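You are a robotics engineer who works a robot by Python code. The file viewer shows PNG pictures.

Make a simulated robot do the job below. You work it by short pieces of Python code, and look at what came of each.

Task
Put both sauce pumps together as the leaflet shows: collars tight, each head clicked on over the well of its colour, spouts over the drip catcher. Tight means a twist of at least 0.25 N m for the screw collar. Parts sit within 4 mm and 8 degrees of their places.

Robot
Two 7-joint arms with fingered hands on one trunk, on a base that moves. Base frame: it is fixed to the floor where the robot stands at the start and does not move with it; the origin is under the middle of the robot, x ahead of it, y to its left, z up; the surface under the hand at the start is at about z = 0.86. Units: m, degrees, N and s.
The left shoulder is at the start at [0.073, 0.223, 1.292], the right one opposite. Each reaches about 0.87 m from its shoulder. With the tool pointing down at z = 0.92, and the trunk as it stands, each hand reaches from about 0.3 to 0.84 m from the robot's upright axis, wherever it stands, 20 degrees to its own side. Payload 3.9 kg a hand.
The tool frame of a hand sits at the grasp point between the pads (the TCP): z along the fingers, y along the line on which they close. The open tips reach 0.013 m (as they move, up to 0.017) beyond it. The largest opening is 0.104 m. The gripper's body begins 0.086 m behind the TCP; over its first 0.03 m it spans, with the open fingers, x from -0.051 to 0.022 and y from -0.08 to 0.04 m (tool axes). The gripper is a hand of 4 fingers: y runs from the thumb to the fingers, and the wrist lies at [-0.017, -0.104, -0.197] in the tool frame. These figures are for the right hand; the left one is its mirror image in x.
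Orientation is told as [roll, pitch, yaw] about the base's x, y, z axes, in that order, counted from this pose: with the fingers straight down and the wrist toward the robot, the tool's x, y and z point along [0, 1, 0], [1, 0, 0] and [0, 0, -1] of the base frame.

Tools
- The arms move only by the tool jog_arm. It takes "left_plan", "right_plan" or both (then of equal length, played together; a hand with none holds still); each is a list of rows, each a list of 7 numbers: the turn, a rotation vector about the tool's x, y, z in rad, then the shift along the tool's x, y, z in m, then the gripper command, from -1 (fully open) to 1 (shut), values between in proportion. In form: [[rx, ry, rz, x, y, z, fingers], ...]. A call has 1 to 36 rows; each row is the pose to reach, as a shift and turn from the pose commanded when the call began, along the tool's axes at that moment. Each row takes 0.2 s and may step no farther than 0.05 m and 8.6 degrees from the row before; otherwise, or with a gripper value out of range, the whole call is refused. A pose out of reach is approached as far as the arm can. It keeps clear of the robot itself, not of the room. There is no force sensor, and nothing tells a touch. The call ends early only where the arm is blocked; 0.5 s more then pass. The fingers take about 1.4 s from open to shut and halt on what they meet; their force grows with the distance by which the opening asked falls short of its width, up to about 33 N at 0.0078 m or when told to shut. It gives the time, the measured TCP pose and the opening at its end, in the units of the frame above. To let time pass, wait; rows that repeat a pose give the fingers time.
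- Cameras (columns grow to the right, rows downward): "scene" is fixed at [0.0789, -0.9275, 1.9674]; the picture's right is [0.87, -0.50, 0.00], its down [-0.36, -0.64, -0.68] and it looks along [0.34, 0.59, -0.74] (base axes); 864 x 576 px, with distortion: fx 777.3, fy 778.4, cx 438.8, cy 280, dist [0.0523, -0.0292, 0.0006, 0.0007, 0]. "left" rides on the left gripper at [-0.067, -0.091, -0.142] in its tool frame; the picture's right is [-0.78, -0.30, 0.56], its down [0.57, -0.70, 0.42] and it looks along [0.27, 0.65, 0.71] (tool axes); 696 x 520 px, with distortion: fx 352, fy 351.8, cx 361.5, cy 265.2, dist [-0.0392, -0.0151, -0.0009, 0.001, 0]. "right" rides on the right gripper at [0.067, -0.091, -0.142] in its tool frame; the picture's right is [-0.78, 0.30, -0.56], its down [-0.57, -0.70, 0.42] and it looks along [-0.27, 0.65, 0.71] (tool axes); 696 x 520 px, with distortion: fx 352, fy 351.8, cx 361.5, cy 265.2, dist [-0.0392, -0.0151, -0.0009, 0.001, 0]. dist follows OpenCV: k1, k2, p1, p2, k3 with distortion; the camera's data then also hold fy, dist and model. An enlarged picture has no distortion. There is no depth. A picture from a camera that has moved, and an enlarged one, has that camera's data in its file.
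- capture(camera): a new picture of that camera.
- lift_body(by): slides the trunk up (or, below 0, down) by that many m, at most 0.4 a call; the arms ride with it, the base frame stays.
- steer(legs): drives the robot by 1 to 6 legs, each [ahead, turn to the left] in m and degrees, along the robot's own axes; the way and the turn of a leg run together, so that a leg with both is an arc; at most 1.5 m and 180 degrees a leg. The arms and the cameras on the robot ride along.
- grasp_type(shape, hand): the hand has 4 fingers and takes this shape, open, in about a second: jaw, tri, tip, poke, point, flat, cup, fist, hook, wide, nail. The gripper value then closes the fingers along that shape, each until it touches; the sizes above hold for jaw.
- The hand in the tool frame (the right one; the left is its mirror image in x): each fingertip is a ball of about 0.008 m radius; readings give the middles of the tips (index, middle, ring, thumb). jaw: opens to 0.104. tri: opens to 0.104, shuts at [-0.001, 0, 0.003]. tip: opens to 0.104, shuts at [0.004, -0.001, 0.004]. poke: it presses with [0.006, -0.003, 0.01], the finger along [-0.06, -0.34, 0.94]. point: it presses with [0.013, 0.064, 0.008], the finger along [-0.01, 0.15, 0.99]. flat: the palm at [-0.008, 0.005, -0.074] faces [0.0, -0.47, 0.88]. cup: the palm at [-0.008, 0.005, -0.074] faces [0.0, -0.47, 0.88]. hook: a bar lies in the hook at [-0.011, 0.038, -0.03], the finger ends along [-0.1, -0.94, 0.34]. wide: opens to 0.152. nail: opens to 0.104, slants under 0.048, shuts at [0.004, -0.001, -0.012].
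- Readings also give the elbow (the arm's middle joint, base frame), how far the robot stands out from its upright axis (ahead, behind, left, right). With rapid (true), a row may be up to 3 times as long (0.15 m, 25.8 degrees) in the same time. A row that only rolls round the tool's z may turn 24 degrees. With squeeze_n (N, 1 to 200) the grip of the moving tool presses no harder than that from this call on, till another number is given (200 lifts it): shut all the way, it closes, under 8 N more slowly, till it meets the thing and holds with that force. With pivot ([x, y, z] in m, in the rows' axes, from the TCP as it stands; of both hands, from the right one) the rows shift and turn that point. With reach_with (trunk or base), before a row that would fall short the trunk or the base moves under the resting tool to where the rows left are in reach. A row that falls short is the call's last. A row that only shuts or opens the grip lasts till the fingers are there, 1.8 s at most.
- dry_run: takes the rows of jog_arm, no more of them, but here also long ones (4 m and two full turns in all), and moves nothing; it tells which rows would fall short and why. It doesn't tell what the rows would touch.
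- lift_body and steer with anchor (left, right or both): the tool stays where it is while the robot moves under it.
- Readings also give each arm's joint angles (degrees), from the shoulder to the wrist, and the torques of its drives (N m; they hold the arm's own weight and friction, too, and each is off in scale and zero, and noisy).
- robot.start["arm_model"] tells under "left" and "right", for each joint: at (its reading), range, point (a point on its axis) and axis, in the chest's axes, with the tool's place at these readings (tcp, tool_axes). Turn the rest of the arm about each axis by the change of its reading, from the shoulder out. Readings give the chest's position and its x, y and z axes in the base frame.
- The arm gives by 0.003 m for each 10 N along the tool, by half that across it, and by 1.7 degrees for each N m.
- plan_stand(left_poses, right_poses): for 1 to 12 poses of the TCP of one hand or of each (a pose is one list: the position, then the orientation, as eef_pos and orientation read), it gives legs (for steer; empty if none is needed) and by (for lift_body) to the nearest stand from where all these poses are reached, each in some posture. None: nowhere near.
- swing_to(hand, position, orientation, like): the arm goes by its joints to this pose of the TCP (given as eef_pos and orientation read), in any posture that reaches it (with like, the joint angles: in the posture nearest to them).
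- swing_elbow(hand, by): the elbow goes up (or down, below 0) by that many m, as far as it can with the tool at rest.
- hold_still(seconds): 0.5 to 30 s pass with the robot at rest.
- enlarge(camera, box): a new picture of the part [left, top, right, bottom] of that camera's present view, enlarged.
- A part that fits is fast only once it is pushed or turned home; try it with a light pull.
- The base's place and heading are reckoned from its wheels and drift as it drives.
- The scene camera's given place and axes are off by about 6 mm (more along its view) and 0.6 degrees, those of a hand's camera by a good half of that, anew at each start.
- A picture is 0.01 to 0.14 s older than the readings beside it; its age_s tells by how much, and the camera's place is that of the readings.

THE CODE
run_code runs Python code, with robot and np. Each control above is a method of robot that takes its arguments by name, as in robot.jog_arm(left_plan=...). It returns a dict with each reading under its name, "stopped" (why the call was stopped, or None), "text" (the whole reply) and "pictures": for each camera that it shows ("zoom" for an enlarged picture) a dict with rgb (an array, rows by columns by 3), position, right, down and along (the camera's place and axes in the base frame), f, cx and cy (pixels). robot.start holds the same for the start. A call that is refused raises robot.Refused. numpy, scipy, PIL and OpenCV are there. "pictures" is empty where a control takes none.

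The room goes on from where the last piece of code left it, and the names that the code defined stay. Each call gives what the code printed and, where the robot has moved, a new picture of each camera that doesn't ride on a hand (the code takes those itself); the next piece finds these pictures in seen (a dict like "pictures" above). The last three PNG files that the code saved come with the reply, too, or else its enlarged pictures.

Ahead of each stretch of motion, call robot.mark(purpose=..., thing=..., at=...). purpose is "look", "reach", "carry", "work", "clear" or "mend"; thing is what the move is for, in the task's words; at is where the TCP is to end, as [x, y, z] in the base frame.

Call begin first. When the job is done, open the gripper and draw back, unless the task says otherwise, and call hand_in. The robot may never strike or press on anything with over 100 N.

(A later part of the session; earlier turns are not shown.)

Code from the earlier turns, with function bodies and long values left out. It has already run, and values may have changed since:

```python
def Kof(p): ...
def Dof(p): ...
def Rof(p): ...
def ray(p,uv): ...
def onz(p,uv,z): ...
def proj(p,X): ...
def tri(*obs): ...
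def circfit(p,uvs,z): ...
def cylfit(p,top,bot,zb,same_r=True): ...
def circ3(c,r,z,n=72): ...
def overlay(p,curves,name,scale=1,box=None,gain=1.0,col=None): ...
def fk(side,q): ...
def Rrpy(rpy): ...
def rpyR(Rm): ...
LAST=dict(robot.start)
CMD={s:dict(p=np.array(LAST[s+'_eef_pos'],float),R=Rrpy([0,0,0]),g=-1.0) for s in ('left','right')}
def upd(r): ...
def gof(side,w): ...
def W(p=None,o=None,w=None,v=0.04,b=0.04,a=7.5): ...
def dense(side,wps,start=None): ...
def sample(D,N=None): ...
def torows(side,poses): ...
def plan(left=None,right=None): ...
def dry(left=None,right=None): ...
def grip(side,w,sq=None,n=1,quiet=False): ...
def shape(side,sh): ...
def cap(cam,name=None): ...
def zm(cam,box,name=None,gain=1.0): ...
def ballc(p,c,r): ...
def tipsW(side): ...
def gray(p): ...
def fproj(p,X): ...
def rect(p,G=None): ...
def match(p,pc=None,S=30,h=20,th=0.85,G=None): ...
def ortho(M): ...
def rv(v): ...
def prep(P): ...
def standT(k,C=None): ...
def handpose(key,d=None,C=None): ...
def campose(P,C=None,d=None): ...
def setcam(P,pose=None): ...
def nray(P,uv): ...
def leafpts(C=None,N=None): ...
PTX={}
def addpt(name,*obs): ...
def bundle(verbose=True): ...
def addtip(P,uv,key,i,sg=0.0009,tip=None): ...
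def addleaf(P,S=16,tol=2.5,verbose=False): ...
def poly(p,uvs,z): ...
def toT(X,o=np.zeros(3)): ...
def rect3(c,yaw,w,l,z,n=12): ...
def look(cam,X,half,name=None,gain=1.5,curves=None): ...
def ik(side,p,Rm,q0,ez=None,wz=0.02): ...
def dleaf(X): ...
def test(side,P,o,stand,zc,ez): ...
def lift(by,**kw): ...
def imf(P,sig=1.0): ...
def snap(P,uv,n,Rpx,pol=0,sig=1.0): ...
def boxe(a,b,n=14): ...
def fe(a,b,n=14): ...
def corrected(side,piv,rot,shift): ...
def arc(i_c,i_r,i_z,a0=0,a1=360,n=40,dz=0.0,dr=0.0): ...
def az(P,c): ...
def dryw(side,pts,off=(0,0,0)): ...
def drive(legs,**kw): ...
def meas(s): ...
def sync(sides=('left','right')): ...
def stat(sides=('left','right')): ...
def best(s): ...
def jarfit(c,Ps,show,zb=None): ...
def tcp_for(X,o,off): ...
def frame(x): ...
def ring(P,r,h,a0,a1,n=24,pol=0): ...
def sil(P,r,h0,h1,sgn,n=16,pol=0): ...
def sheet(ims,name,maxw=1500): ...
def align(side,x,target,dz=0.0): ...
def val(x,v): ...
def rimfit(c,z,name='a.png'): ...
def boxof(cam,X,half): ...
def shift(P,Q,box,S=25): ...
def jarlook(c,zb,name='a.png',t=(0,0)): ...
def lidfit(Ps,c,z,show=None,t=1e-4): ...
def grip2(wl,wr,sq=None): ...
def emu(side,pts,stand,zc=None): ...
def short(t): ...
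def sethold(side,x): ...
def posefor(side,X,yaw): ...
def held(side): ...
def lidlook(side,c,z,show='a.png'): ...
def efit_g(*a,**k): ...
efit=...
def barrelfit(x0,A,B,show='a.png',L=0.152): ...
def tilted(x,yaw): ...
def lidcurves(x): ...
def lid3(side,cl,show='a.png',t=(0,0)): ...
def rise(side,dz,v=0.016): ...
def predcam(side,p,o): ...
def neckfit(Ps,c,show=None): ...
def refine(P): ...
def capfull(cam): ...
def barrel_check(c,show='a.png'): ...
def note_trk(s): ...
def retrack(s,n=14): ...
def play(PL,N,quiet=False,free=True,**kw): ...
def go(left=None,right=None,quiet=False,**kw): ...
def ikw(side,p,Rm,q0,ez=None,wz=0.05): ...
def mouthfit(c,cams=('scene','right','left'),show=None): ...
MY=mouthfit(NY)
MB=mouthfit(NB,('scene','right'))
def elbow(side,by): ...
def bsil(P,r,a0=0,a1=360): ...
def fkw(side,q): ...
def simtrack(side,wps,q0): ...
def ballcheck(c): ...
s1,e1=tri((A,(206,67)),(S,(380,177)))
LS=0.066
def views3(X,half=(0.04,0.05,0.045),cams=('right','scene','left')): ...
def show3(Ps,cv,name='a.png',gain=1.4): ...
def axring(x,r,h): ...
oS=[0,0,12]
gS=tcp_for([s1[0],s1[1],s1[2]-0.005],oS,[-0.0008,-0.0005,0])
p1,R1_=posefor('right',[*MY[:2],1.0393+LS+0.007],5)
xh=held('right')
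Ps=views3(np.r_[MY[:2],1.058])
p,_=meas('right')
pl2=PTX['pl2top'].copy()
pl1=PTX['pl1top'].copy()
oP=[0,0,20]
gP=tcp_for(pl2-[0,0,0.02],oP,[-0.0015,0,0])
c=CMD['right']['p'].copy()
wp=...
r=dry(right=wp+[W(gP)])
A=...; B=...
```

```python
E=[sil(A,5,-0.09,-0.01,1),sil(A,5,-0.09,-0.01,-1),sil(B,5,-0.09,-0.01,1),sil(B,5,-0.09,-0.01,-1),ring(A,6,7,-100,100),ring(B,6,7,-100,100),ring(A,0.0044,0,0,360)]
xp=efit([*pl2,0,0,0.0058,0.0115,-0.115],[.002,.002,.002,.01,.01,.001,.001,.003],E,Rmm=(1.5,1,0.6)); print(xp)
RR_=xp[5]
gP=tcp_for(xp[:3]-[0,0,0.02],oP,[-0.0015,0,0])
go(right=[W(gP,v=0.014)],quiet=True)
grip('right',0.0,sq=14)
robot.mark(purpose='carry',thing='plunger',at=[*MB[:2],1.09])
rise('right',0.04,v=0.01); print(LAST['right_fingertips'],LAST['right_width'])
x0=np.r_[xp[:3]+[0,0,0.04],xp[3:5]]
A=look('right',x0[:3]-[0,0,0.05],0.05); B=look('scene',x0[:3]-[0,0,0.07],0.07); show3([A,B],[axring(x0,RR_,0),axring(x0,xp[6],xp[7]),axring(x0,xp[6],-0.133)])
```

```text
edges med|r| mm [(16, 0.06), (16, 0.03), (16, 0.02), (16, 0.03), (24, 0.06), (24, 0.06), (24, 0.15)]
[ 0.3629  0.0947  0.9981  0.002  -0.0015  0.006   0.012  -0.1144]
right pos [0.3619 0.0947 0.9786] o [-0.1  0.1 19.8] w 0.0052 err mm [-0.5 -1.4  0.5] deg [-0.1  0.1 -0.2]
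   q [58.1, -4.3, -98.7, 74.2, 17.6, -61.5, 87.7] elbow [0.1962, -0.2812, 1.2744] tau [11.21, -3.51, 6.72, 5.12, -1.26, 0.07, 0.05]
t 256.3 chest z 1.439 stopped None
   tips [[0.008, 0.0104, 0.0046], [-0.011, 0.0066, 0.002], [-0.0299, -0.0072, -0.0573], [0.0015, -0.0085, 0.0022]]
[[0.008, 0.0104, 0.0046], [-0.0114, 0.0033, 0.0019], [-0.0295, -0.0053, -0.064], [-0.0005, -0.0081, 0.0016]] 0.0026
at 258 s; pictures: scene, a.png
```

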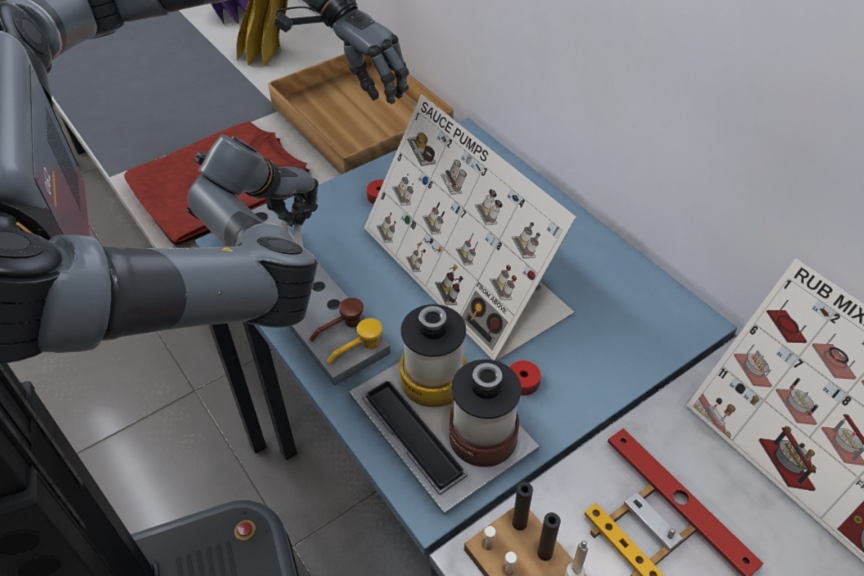

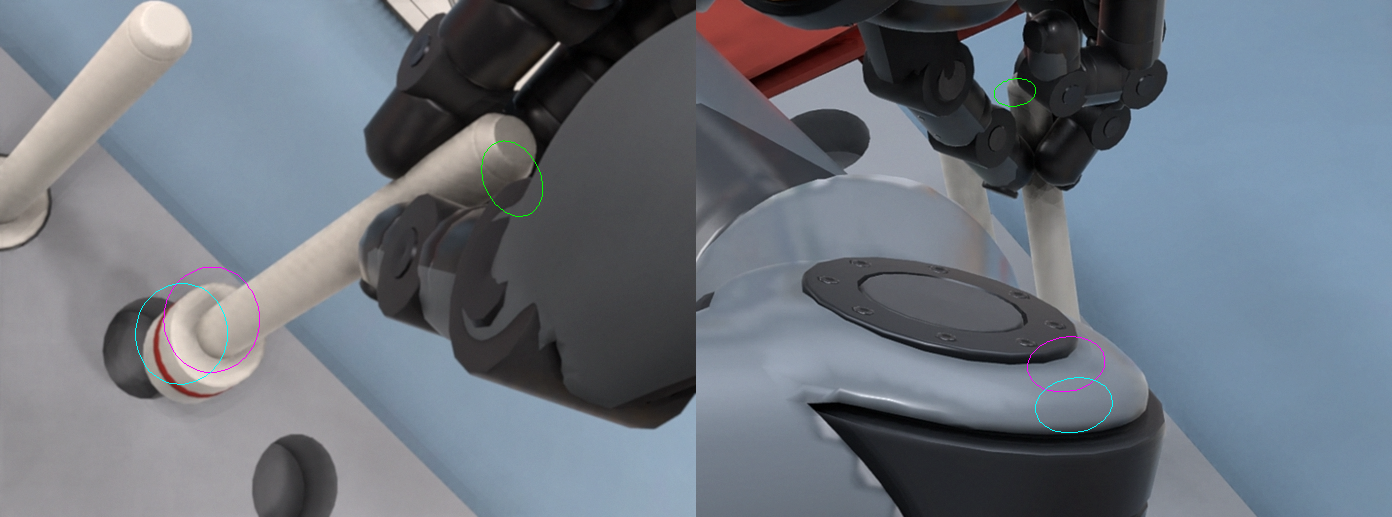

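```python
LP=0.133
def plfit(x0,Ps,show='a.png',sd=(.003,.003,.002,.05,.05),Rmm=(4,2,1,0.6)):
    E=[]
    for P in Ps:
        if P['cam']=='right': E+=[sil(P,0.006,-0.095,-0.05,1),sil(P,0.006,-0.095,-0.05,-1),ring(P,0.012,-LP+0.001,-70,70)]
        else: E+=[sil(P,0.006,-0.105,-0.05,1),sil(P,0.006,-0.105,-0.05,-1),sil(P,0.012,-0.131,-0.117,1,n=6),sil(P,0.012,-0.131,-0.117,-1,n=6),ring(P,0.012,-LP+0.001,-60,60)]
    x=efit(x0,sd,E,Rmm=Rmm,show=show,gain=1.2); print(x,np.degrees(x[3:5]),'tip',x[:3]-LP*frame(x)[2]); return x
top=onz(A,(503,145),x0[2]); bot=onz(A,(215,334),x0[2]-0.1144); print(top,bot)
xq=np.r_[top,(top-bot)[:2]/0.1144]; sethold('right',xq)
p1,R1_=posefor('right',[*MB[:2],1.0393+LP+0.015],5)
go(right=[W([0.375,0.06,1.14],v=0.03,b=0.05),W([0.43,-0.18,1.205],[0,0,10],v=0.035,b=0.06),W(p1+[0,0.015,0.025],R1_,v=0.03,b=0.02),W(p1,v=0.008)]); print(retrack('right'),LAST['right_fingertips'])
xh=held('right'); Ps=[look('right',xh[:3]-[0,0,0.085],0.055),look('scene',xh[:3]-[0,0,0.105],0.06),look('left',xh[:3]-[0,0,0.10],0.06)]
show3(Ps,[axring(xh,0.012,-LP),circ3(MB,0.0148,1.0393),axring(xh,0.006,-0.06)],gain=1.2)
```

```text
[0.3656 0.0993 1.0381] [0.3606 0.0919 0.9237]
in hand [  2.3666   3.7812 -21.0533] [ 0.0451  0.0618 -0.9971]
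right pos [ 0.4659 -0.3811  1.1661] o [ 2.5 -3.2  4.9] w 0.0019 err mm [-1.5  0.1  0.1] deg [-0.1  0.3 -0. ]
   q [49.1, 75.9, -65.9, 120.1, 43.0, -46.6, 58.9] elbow [0.0588, -0.6056, 1.4123] tau [12.96, 7.14, 8.67, 2.83, -1.08, 0.5, 0.0]
t 262.7 chest z 1.439 stopped None
(array([-0.3, -0.1,  0.1]), array([-0.01, -0.01, -0.01])) [[0.008, 0.0104, 0.0046], [-0.0114, 0.0031, 0.0028], [-0.0298, -0.0047, -0.0642], [-0.0005, -0.0081, 0.0016]]
at 263 s; pictures: scene, a.png
```

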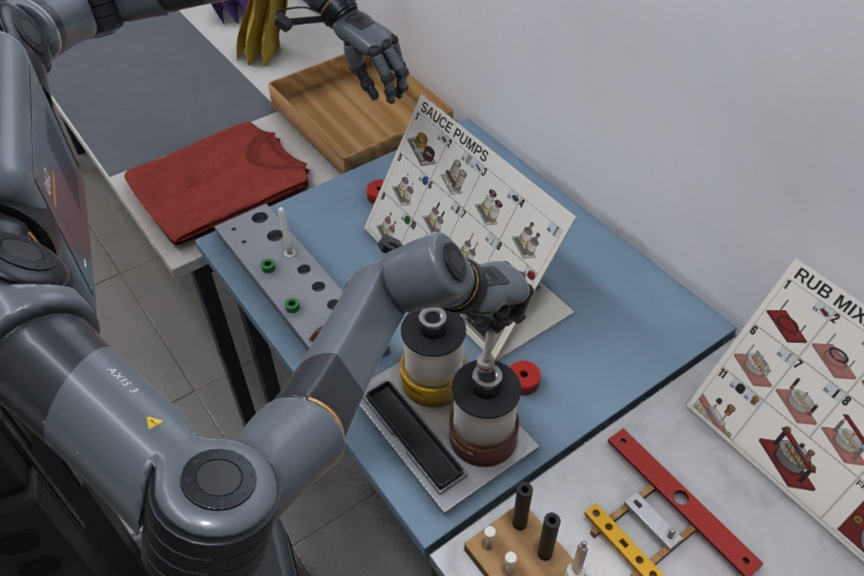

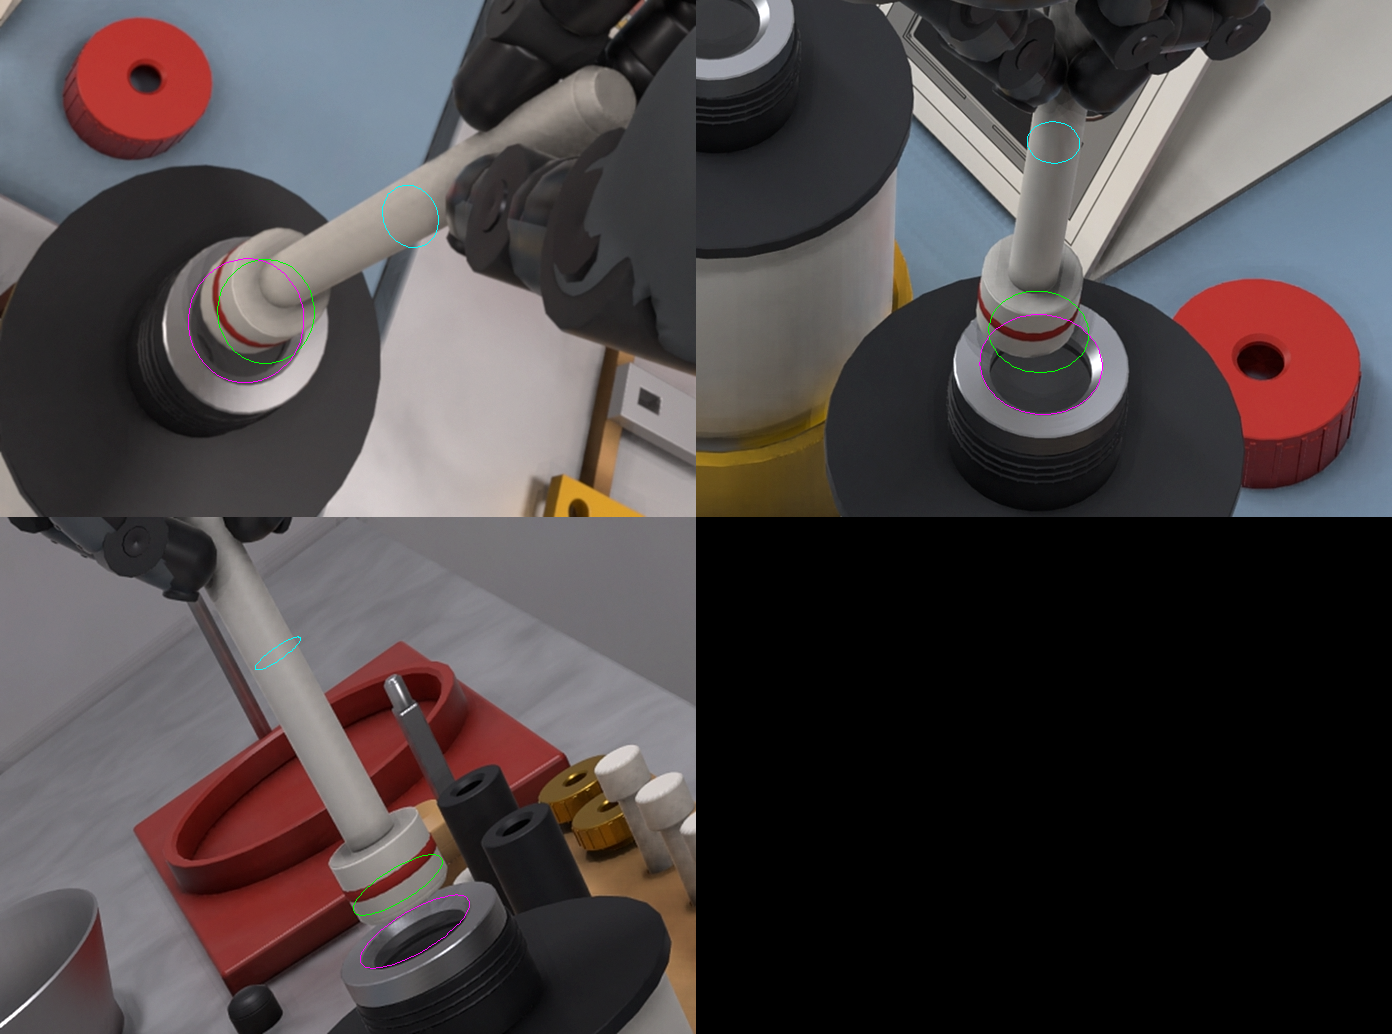

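```python
def plfit(x0,Ps,show='a.png',sd=(.003,.003,.002,.05,.05),Rmm=(2.5,1.5,1,0.6)):
    E=[]
    for P in Ps:
        if P['cam']=='right': E+=[sil(P,0.006,-0.085,-0.05,1),sil(P,0.006,-0.085,-0.05,-1),ring(P,0.012,-0.1144,95,150),ring(P,0.012,-0.1144,210,260)]
        else: E+=[sil(P,0.006,-0.095,-0.055,1),sil(P,0.006,-0.095,-0.055,-1),sil(P,0.012,-0.128,-0.116,1,n=6),sil(P,0.012,-0.128,-0.116,-1,n=6),ring(P,0.012,-0.1144,95,140,n=8),ring(P,0.012,-0.1144,220,265,n=8)]
    x=efit(x0,sd,E,Rmm=Rmm,show=show,gain=1.2); print(x,np.degrees(x[3:5]),'tip',x[:3]-LP*frame(x)[2]); return x
pt,e=tri((Ps[0],(280,285)),(Ps[1],(1034-696+84,268+29)),(Ps[2],(373,836-517))); pm,e2=tri((Ps[0],(607,97)),(Ps[1],(1060-696+84,105+29))) ; print(pt,e)
tp=onz(Ps[0],(607,97),pt[2]+0.1144); print(tp)
xq=plfit(np.r_[tp,(tp-pt)[:2]/0.1144],Ps)
print(efit(np.r_[xq,0.0115,-0.135],[1e-5]*5+[.002,.004],[ring(Ps[2],5,6,-60,60),ring(Ps[1],5,6,-60,60)],Rmm=(2,1)))
```

```text
[ 0.4681 -0.3751  1.0721] [0.0011169744976317827, 0.0013198488911219791, 0.00045814018791015526]
[ 0.47   -0.3817  1.1865]
edges med|r| mm [(16, 0.05), (16, 0.06), (21, 0.14), (24, 0.03), (15, 0.08), (14, 0.22), (4, 0.13), (5, 0.2), (8, 0.18), (7, 0.36), (16, 0.07), (16, 0.11), (5, 0.04), (5, 0.02), (8, 0.17), (8, 0.12)]
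[ 0.4713 -0.3826  1.1858  0.0249 -0.0607] [ 1.4278 -3.4798] tip [ 0.468  -0.3745  1.0531]
edges med|r| mm [(20, 0.08), (23, 0.13)]
[ 0.4713 -0.3826  1.1858  0.0249 -0.0607  0.0105 -0.1342]
at 263 s; pictures: a.png
```

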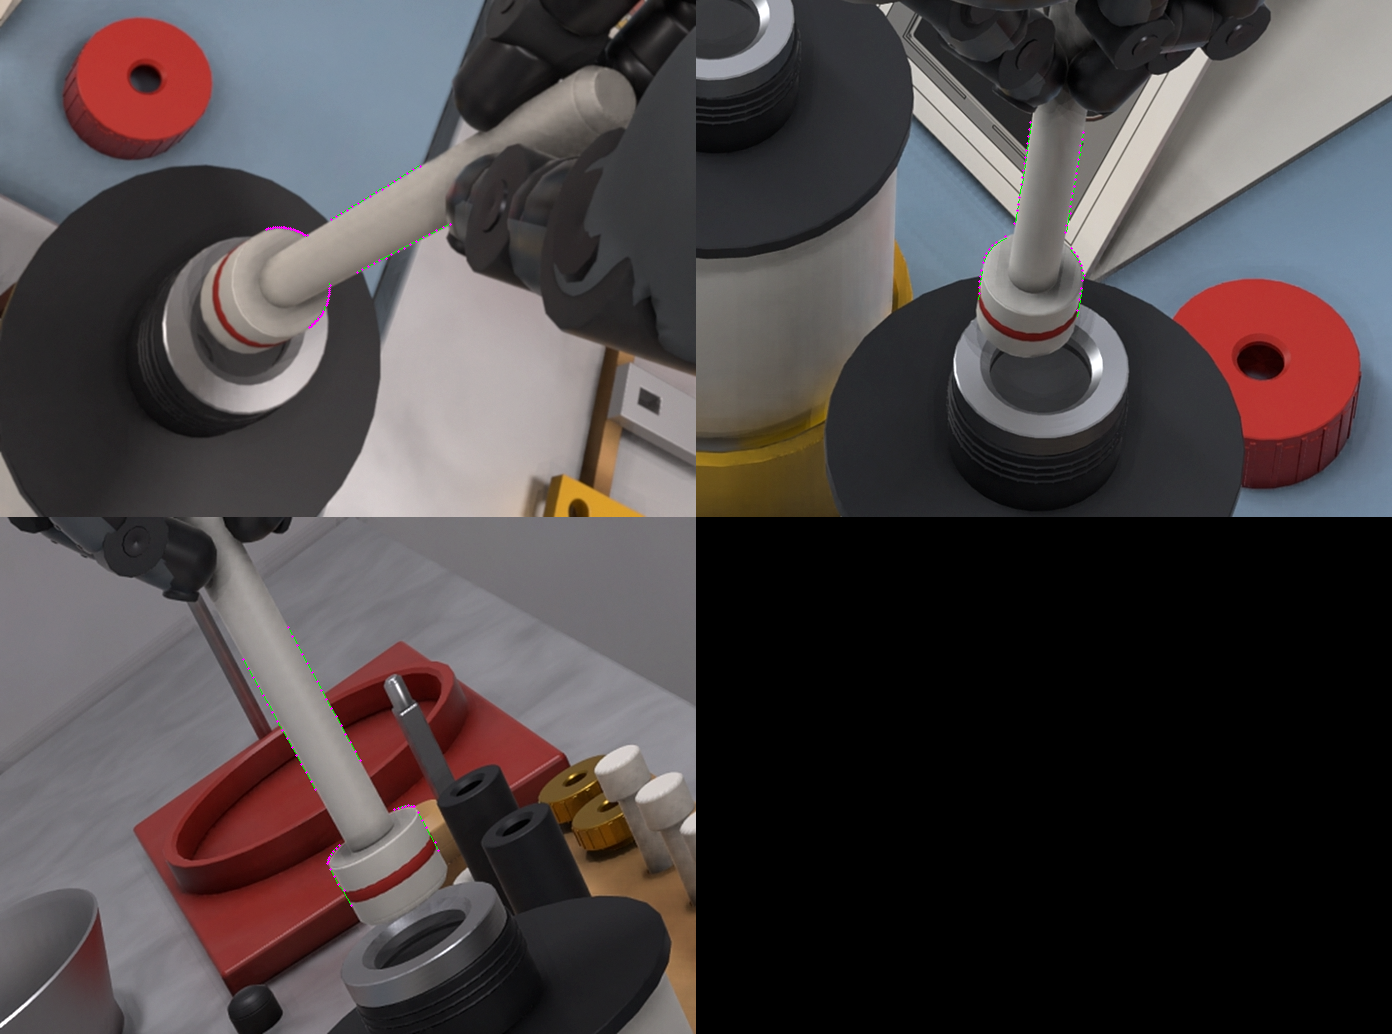

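```python
LP=0.134
tip=xq[:3]-LP*frame(xq)[2]
p1,R1_=align('right',np.r_[tip,xq[3:5]],MB[:2]-[0.0005,0],1.0455-tip[2])
go(right=[W(p1,R1_,v=0.004,a=2)])
def plcheck(c,x0):
    Ps=[look('right',x0[:3]-[0,0,0.085],0.055),look('scene',x0[:3]-[0,0,0.105],0.06),look('left',x0[:3]-[0,0,0.10],0.06)]
    x=plfit(x0,Ps); tip=x[:3]-LP*frame(x)[2]
    E=[ring(P,0.0148,0,-60,60) for P in Ps]+[ring(P,0.0208,0,a,b,n=10) for P in Ps for a,b in ((95,125),(235,265))]
    m=efit([*c[:2],1.0393,0,0],[.002,.002,.0005,.002,.002],E,Rmm=(1.2,0.8,0.5)); print('mouth',m[:3],'tip-mouth mm',(tip-m[:3])*1e3); return x,tip,m
xq,tip,m=plcheck(MB,np.r_[MB[:2],1.0455+LP,0,0])
```

```text
right pos [ 0.4666 -0.379   1.1594] o [-1.1 -4.6  5.3] w 0.0021 err mm [ 1.   0.6 -0.2] deg [-0.1  0.1  0.1]
   q [48.1, 74.4, -66.6, 120.7, 36.3, -49.2, 61.1] elbow [0.0615, -0.6022, 1.4103] tau [12.74, 7.06, 8.46, 3.52, -1.24, 0.28, 0.08]
t 263.4 chest z 1.439 stopped None
edges med|r| mm [(15, 0.04), (15, 0.12), (20, 0.35), (24, 0.09), (16, 0.13), (14, 0.22), (6, 0.08), (6, 0.17), (8, 0.12), (8, 0.3), (16, 0.09), (10, 0.09), (6, 0.08), (6, 0.08), (8, 0.13), (8, 0.15)]
[ 0.4706 -0.3791  1.1803 -0.0036 -0.0044] [-0.2085 -0.2507] tip [ 0.4711 -0.3785  1.0463]
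edges med|r| mm [(8, 0.16), (24, 0.05), (24, 0.05), None, (10, 0.06), (9, 0.27), (10, 0.09), (9, 0.13), (10, 0.2)]
mouth [ 0.4697 -0.3795  1.0391] tip-mouth mm [1.4    0.9537 7.1697]
at 263 s; pictures: scene, a.png
```

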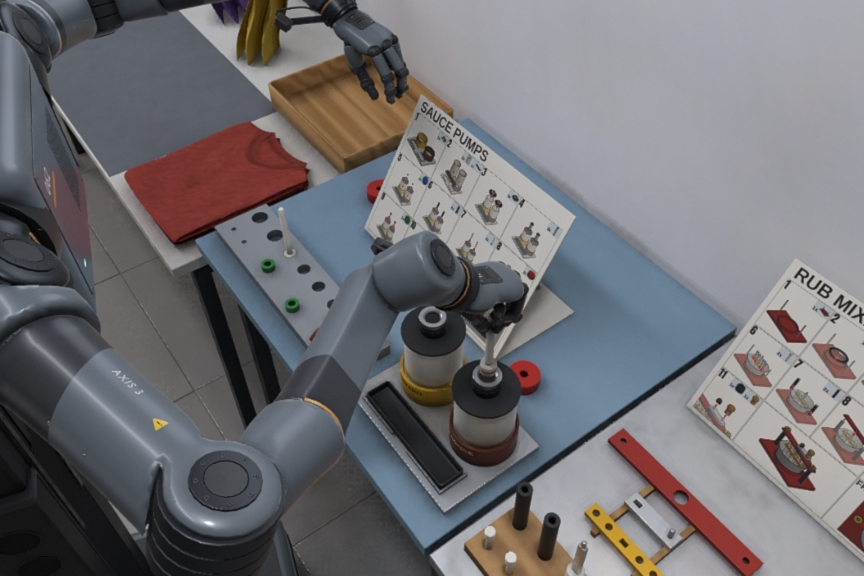

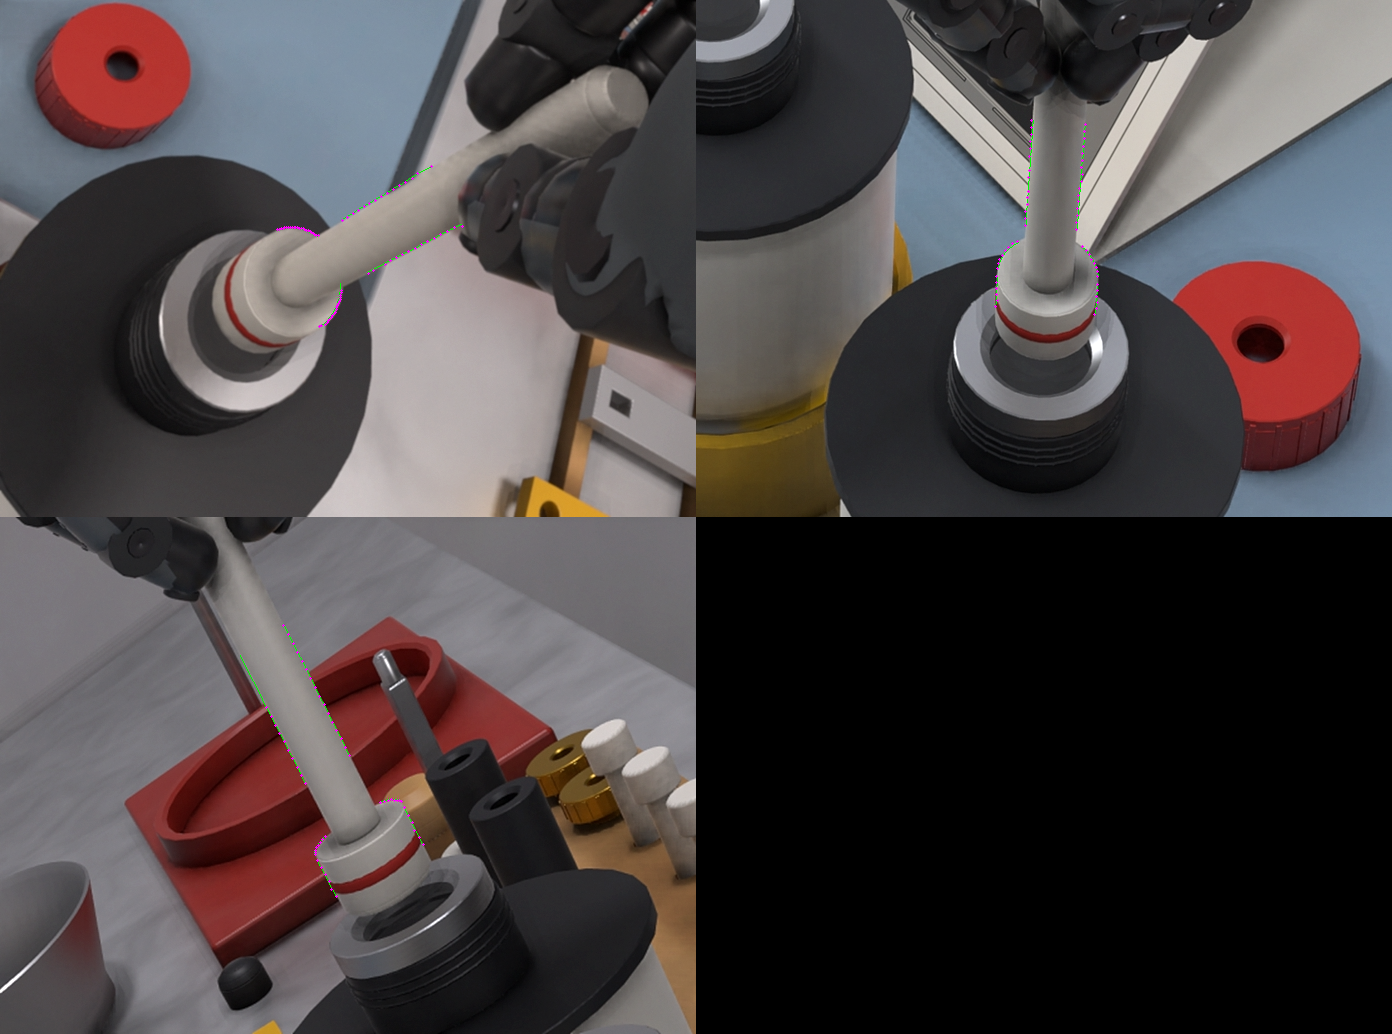

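```python
c=CMD['right']['p'].copy()+np.r_[0.85*(m[:2]-tip[:2]),0]
go(right=[W(c-[0,0,0.003],v=0.003,b=0.0005),W(c-[0,0,0.016],v=0.004,b=0),W(c-[0,0,0.057],v=0.01)],free=False)
x0=np.r_[m[:2],xq[2]-0.057,0,0]
Ps=[look('right',x0[:3]-[0,0,0.035],0.05),look('left',x0[:3]-[0,0,0.04],0.06)]
show3(Ps,[axring(x0,0.0044,0),circ3(m,0.0148,1.0393)],gain=1.2)
```

```text
right pos [ 0.4641 -0.3808  1.1014] o [-1.  -4.6  5.3] w 0.0029 err mm [-0.3 -0.4 -1.2] deg [0.  0.1 0.1]
   q [43.3, 69.7, -69.5, 114.9, 27.5, -45.0, 63.9] elbow [0.0648, -0.596, 1.376] tau [12.48, 7.52, 8.77, 3.93, -1.22, 0.38, 0.09]
t 265.8 chest z 1.4391 stopped None
at 266 s; pictures: scene, a.png
```

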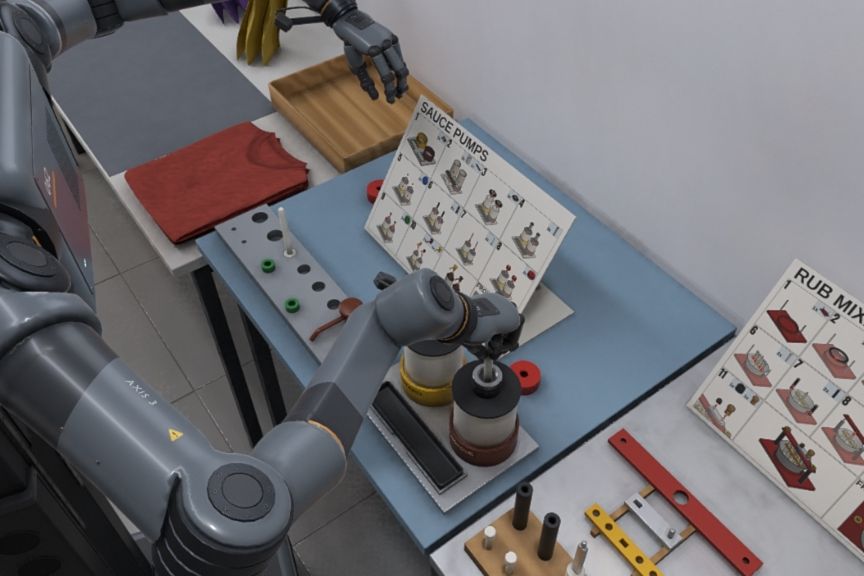

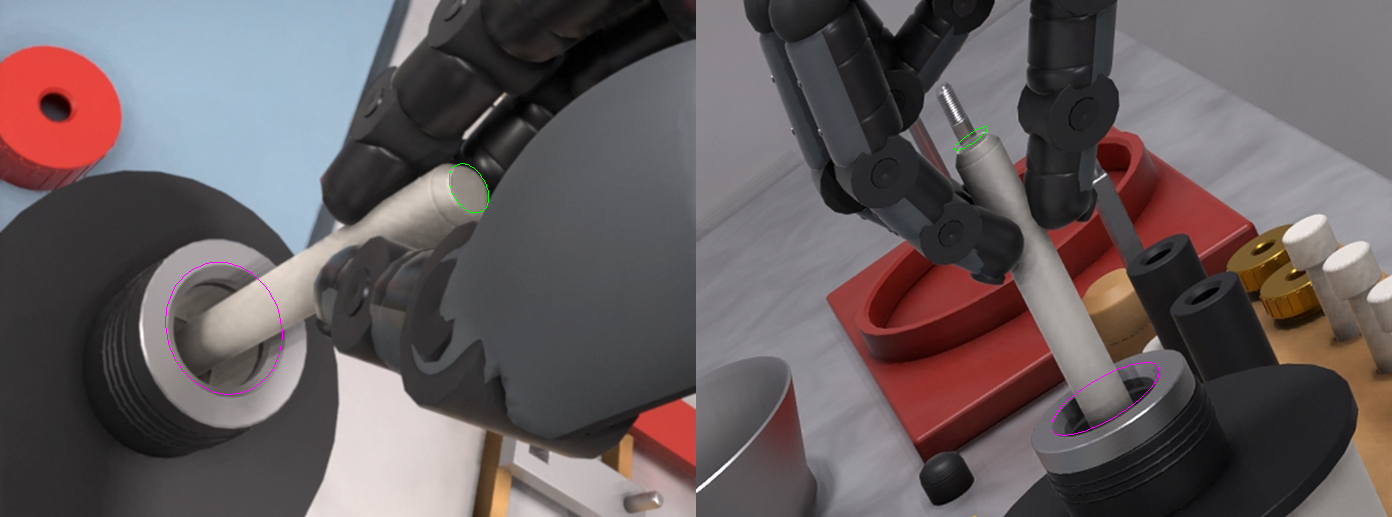

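```python
c=CMD['right']['p'].copy()
go(right=[W(c-[0,0,0.010],v=0.005)],free=False)
robot.mark(purpose='clear',thing='plunger',at=[*MB[:2],1.16])
grip('right',0.04,quiet=True)
x0=np.r_[m[:2],1.113,0,0]
Ps=[look('right',x0[:3]-[0,0,0.035],0.05),look('left',x0[:3]-[0,0,0.035],0.06)]
show3(Ps,[axring(x0,0.0044,0),axring(x0,0.0044,-0.01),axring(x0,0.0044,-0.02),circ3(m,0.0148,1.0393)],gain=1.2)
```

```text
right pos [ 0.4645 -0.3782  1.0956] o [-1.  -5.   5.4] w 0.0032 err mm [0.  2.2 3. ] deg [ 0.  -0.3  0.2]
   q [42.6, 69.0, -69.5, 114.1, 26.3, -44.5, 64.2] elbow [0.061, -0.5928, 1.3736] tau [9.24, 6.47, 5.75, 3.76, -0.47, -0.03, 0.02]
t 266.7 chest z 1.4389 stopped None
at 268 s; pictures: scene, a.png
```

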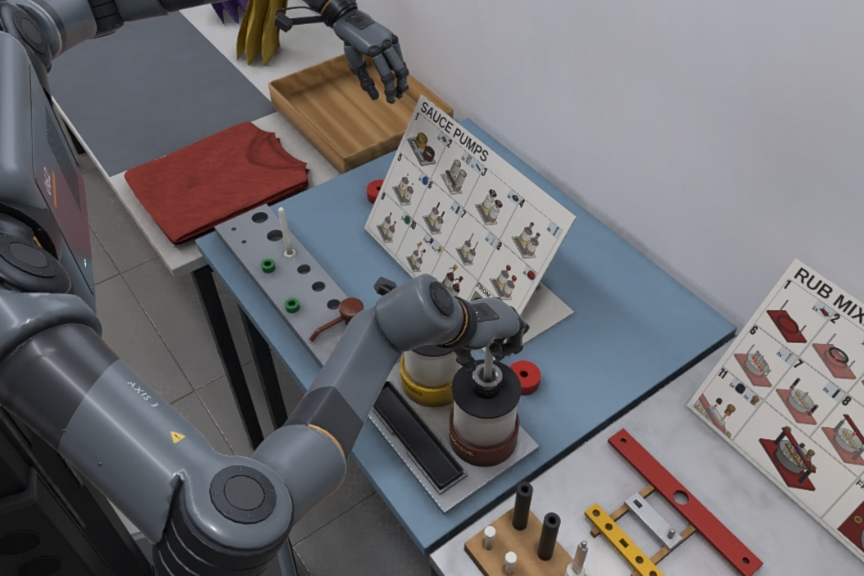

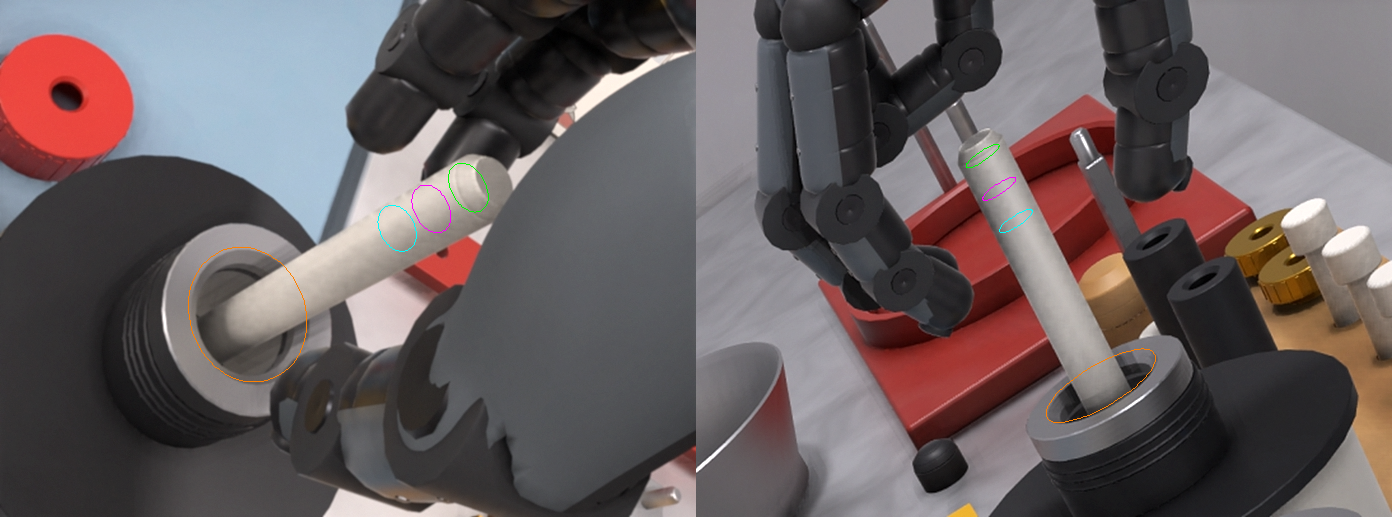

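```python
P=capfull('scene'); overlay(P,[],'a.png',gain=1.2)
P1=look('scene',[0.35,0.02,0.92],0.15,'b.png',gain=1.2)
P2=look('left',[0.36,0.03,0.92],0.2,'c.png',gain=1.2)
print(pl1)
```

```text
[0.3571 0.1499 0.9976]
at 268 s; pictures: a.png, b.png, c.png
```

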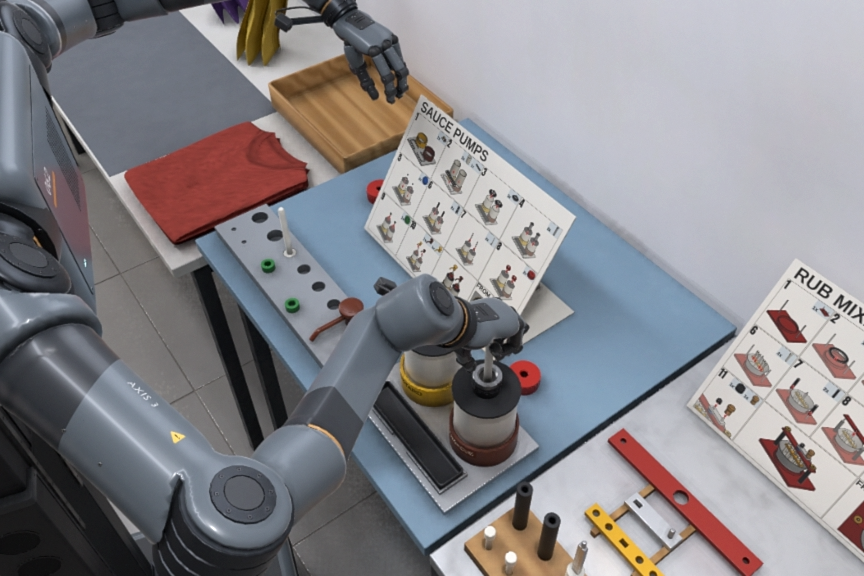

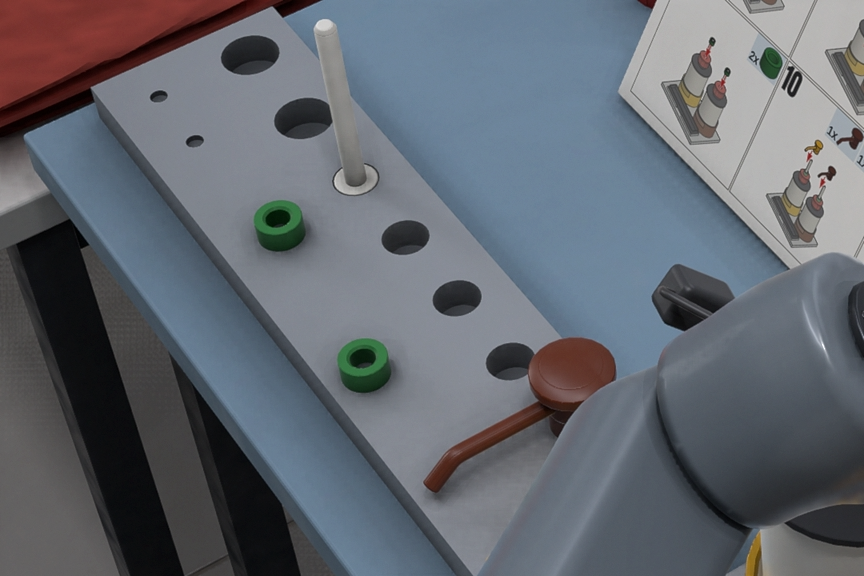

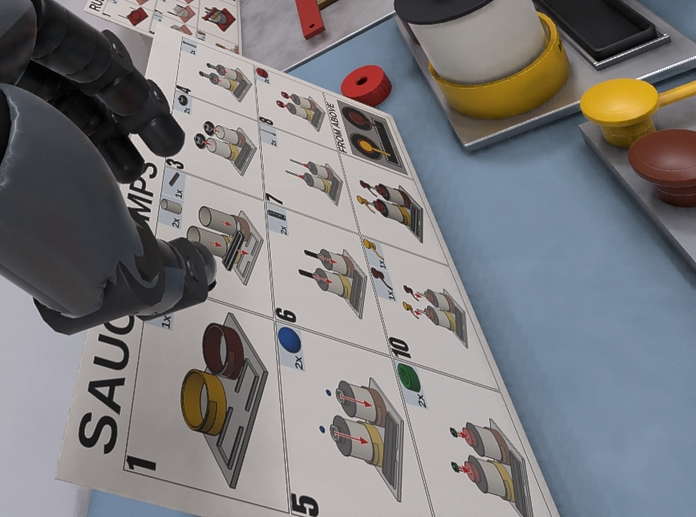

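```python
stat()
print(robot.start['arm_model']['right'])
P=look('scene',pl1-[0,0,0.06],0.075)
E=[sil(P,0.006,-0.1,-0.01,1),sil(P,0.006,-0.1,-0.01,-1),ring(P,0.012,-0.1144,-100,100)]
x=efit([*pl1,0,0],[.002,.002,.0005,.01,.01],E,Rmm=(2,1,0.6),show='a.png'); print(x)
for yaw in (25,35,45):
    r=dryw('right',[(CMD['right']['p']+[0,0,0.05],[0,0,5]),([0.40,-0.1,1.15],[0,0,20]),(pl1+[0,0,0.04],[0,0,yaw]),(pl1-[0,0,0.02],[0,0,yaw]),(pl1+[0,0,0.1],[0,0,yaw])])
    print(r['text'][:600])
```

```text
left pos [0.5612 0.111  1.2011] o [  0.1 -21.7 -70. ] w 0.0336 err mm [1.2 1.  1.1] deg [0.3 0.  0. ]
   q [22.2, 69.0, -15.0, 91.8, 118.3, -59.1, -57.3] elbow [0.1727, 0.3477, 1.3519] tau [11.57, 15.35, 6.95, 2.21, 0.13, 0.27, -0.22]
right pos [ 0.4643 -0.3793  1.0911] o [-1.1 -4.6  5.3] w 0.039 err mm [-0.2  1.1 -1.5] deg [-0.1  0.1  0.1]
   q [42.4, 68.8, -69.7, 113.9, 26.1, -44.4, 64.2] elbow [0.0632, -0.5944, 1.3728] tau [13.22, 7.25, 8.44, 4.21, -1.04, 0.28, 0.02]
t 268.2 chest z 1.4386 stopped None
{'at': [21.01, 45.02, -14.02, 125.74, 33.65, -93.59, 38.96], 'range': [[-66.0, 170.0], [-23.0, 147.0], [-147.0, 147.0], [2.0, 144.0], [-164.0, 164.0], [-115.0, 115.0], [-172.0, 172.0]], 'point': [[0.0698, -0.1535, 0.0001], [0.0772, -0.2226, 0.0014], [0.1047, -0.2824, -0.055], [0.1971, -0.4139, -0.1817], [0.2848, -0.3573, -0.1382], [0.4507, -0.2599, 0.0048], [0.4838, -0.2599, -0.0391]], 'axis': [[0.0, -0.9553, 0.2956], [-0.9334, -0.106, -0.3427], [0.3172, -0.69, -0.6506], [0.0636, -0.6691, 0.7405], [0.5828, 0.6272, 0.5167], [0.5019, -0.7779, 0.3782], [0.6014, -0.0004, -0.799]], 'slides': [False, False, False, False, False, False, False], 'tcp': [0.5551, -0.2431, -0.1918], 'tool_axes': [[0.0006, 1.0, -0.0001], [1.0, -0.0006, -0.0006], [-0.0006, -0.0001, -1.0]]}
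edges med|r| mm [(15, 0.12), (15, 0.07), (24, 0.03)]
[ 0.3568  0.15    0.9976  0.001  -0.0003]
every row is in reach
every row is in reach
right fingertips at the last pose, as now bent (base frame): [[0.381, 0.169, 1.094], [0.389, 0.151, 1.095], [0.365, 0.119, 1.152], [0.333, 0.137, 1.095]]
every row is in reach
every row is in reach
right fingertips at the last pose, as now bent (base frame): [[0.377, 0.172, 1.094], [0.388, 0.156, 1.095], [0.37, 0.12, 1.152], [0.335, 0.132, 1.095]]
every row is in reach
every row is in reach
right fingertips at the last pose, as now bent (base frame): [[0.373, 0.175, 1.094], [0.387, 0.161, 1.095], [0.375, 0.123, 1.152], [0.338, 0.129, 1.095]]
at 268 s; pictures: scene, a.png
```

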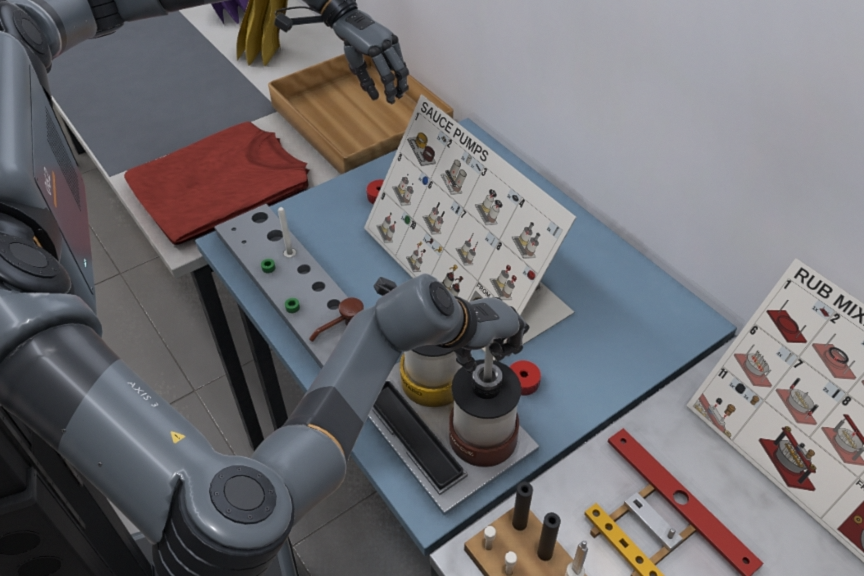

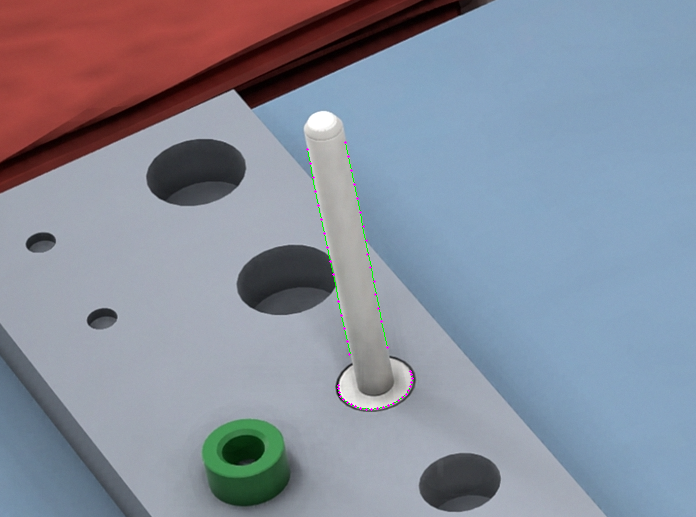

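```python
pl1=x[:3].copy()
robot.mark(purpose='clear',thing='plunger',at=list(map(float,CMD['right']['p']+[0,0,0.055])))
rise('right',0.055,0.016)
o1=[0,0,30]; hp=tcp_for(pl1+[0,0,0.03],o1,[-0.0015,0,0])
robot.mark(purpose='reach',thing='plunger',at=list(map(float,tcp_for(pl1-[0,0,0.02],o1,[-0.0015,0,0]))))
go(right=[W([0.42,-0.2,1.15],[0,0,12],v=0.045,b=0.08),W(hp+[0,0,0.04],o1,v=0.045,b=0.03),W(hp,o1,v=0.012)])
Ps=[look('right',pl1-[0,0,0.05],0.07),look('scene',pl1-[0,0,0.04],0.08)]
show3(Ps,[axring(np.r_[pl1,0,0],0.006,-0.003),axring(np.r_[pl1,0,0],0.012,-0.1144)],'a.png')
```

```text
right pos [0.3555 0.1538 1.0271] o [ 0.1 -0.1 29.9] w 0.0393 err mm [-0.6  2.5 -0.5] deg [ 0.1 -0.  -0.1]
   q [70.7, -9.7, -99.5, 73.1, 29.6, -56.5, 83.1] elbow [0.2165, -0.2441, 1.327] tau [11.51, -0.48, 7.47, 3.88, -1.26, 0.03, 0.06]
t 273.5 chest z 1.4395 stopped None
at 273 s; pictures: scene, a.png
```

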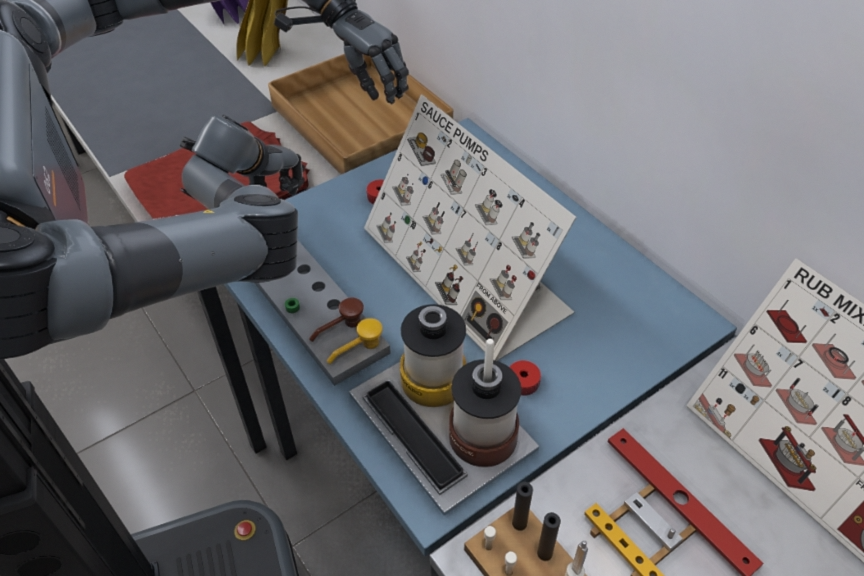

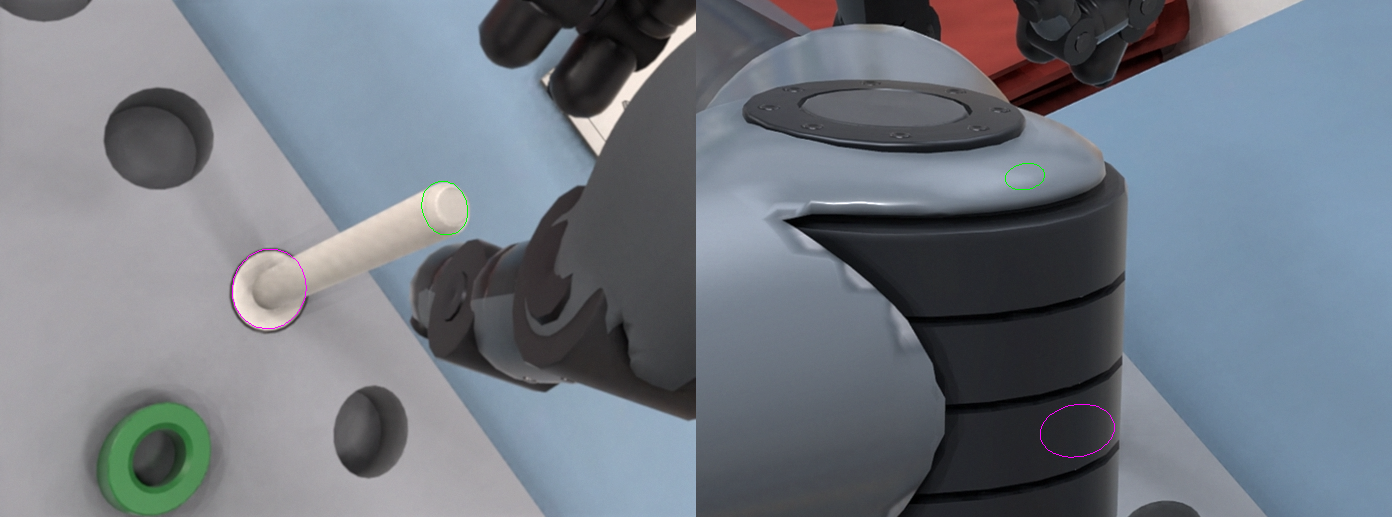

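```python
mY=mouthfit(MY[:2],cams=('scene','left')); print('mY',mY)
mB=mouthfit(MB[:2],cams=('scene',)); print('mB',mB)
Ph=look('scene',[0.36,-0.095,0.91],0.075,'a.png',gain=1.3)
Phl=look('left',[0.385,-0.095,0.91],0.07,'b.png',gain=1.3)
Pr=look('right',[0.3057,0.1315,0.895],0.03,'c.png',gain=1.3)
KEEP=dict(headS=Ph,headL=Phl,ringR=Pr)
```

```text
edges med|r| mm [(24, 0.03), (24, 0.05), (24, 0.04), (24, 0.02)]
mY [ 0.4552 -0.2436  1.039  -0.     -0.0002]
edges med|r| mm [(19, 0.03), (24, 0.09)]
mB [ 0.4696 -0.3797  1.0395 -0.      0.    ]
at 273 s; pictures: a.png, b.png, c.png
```

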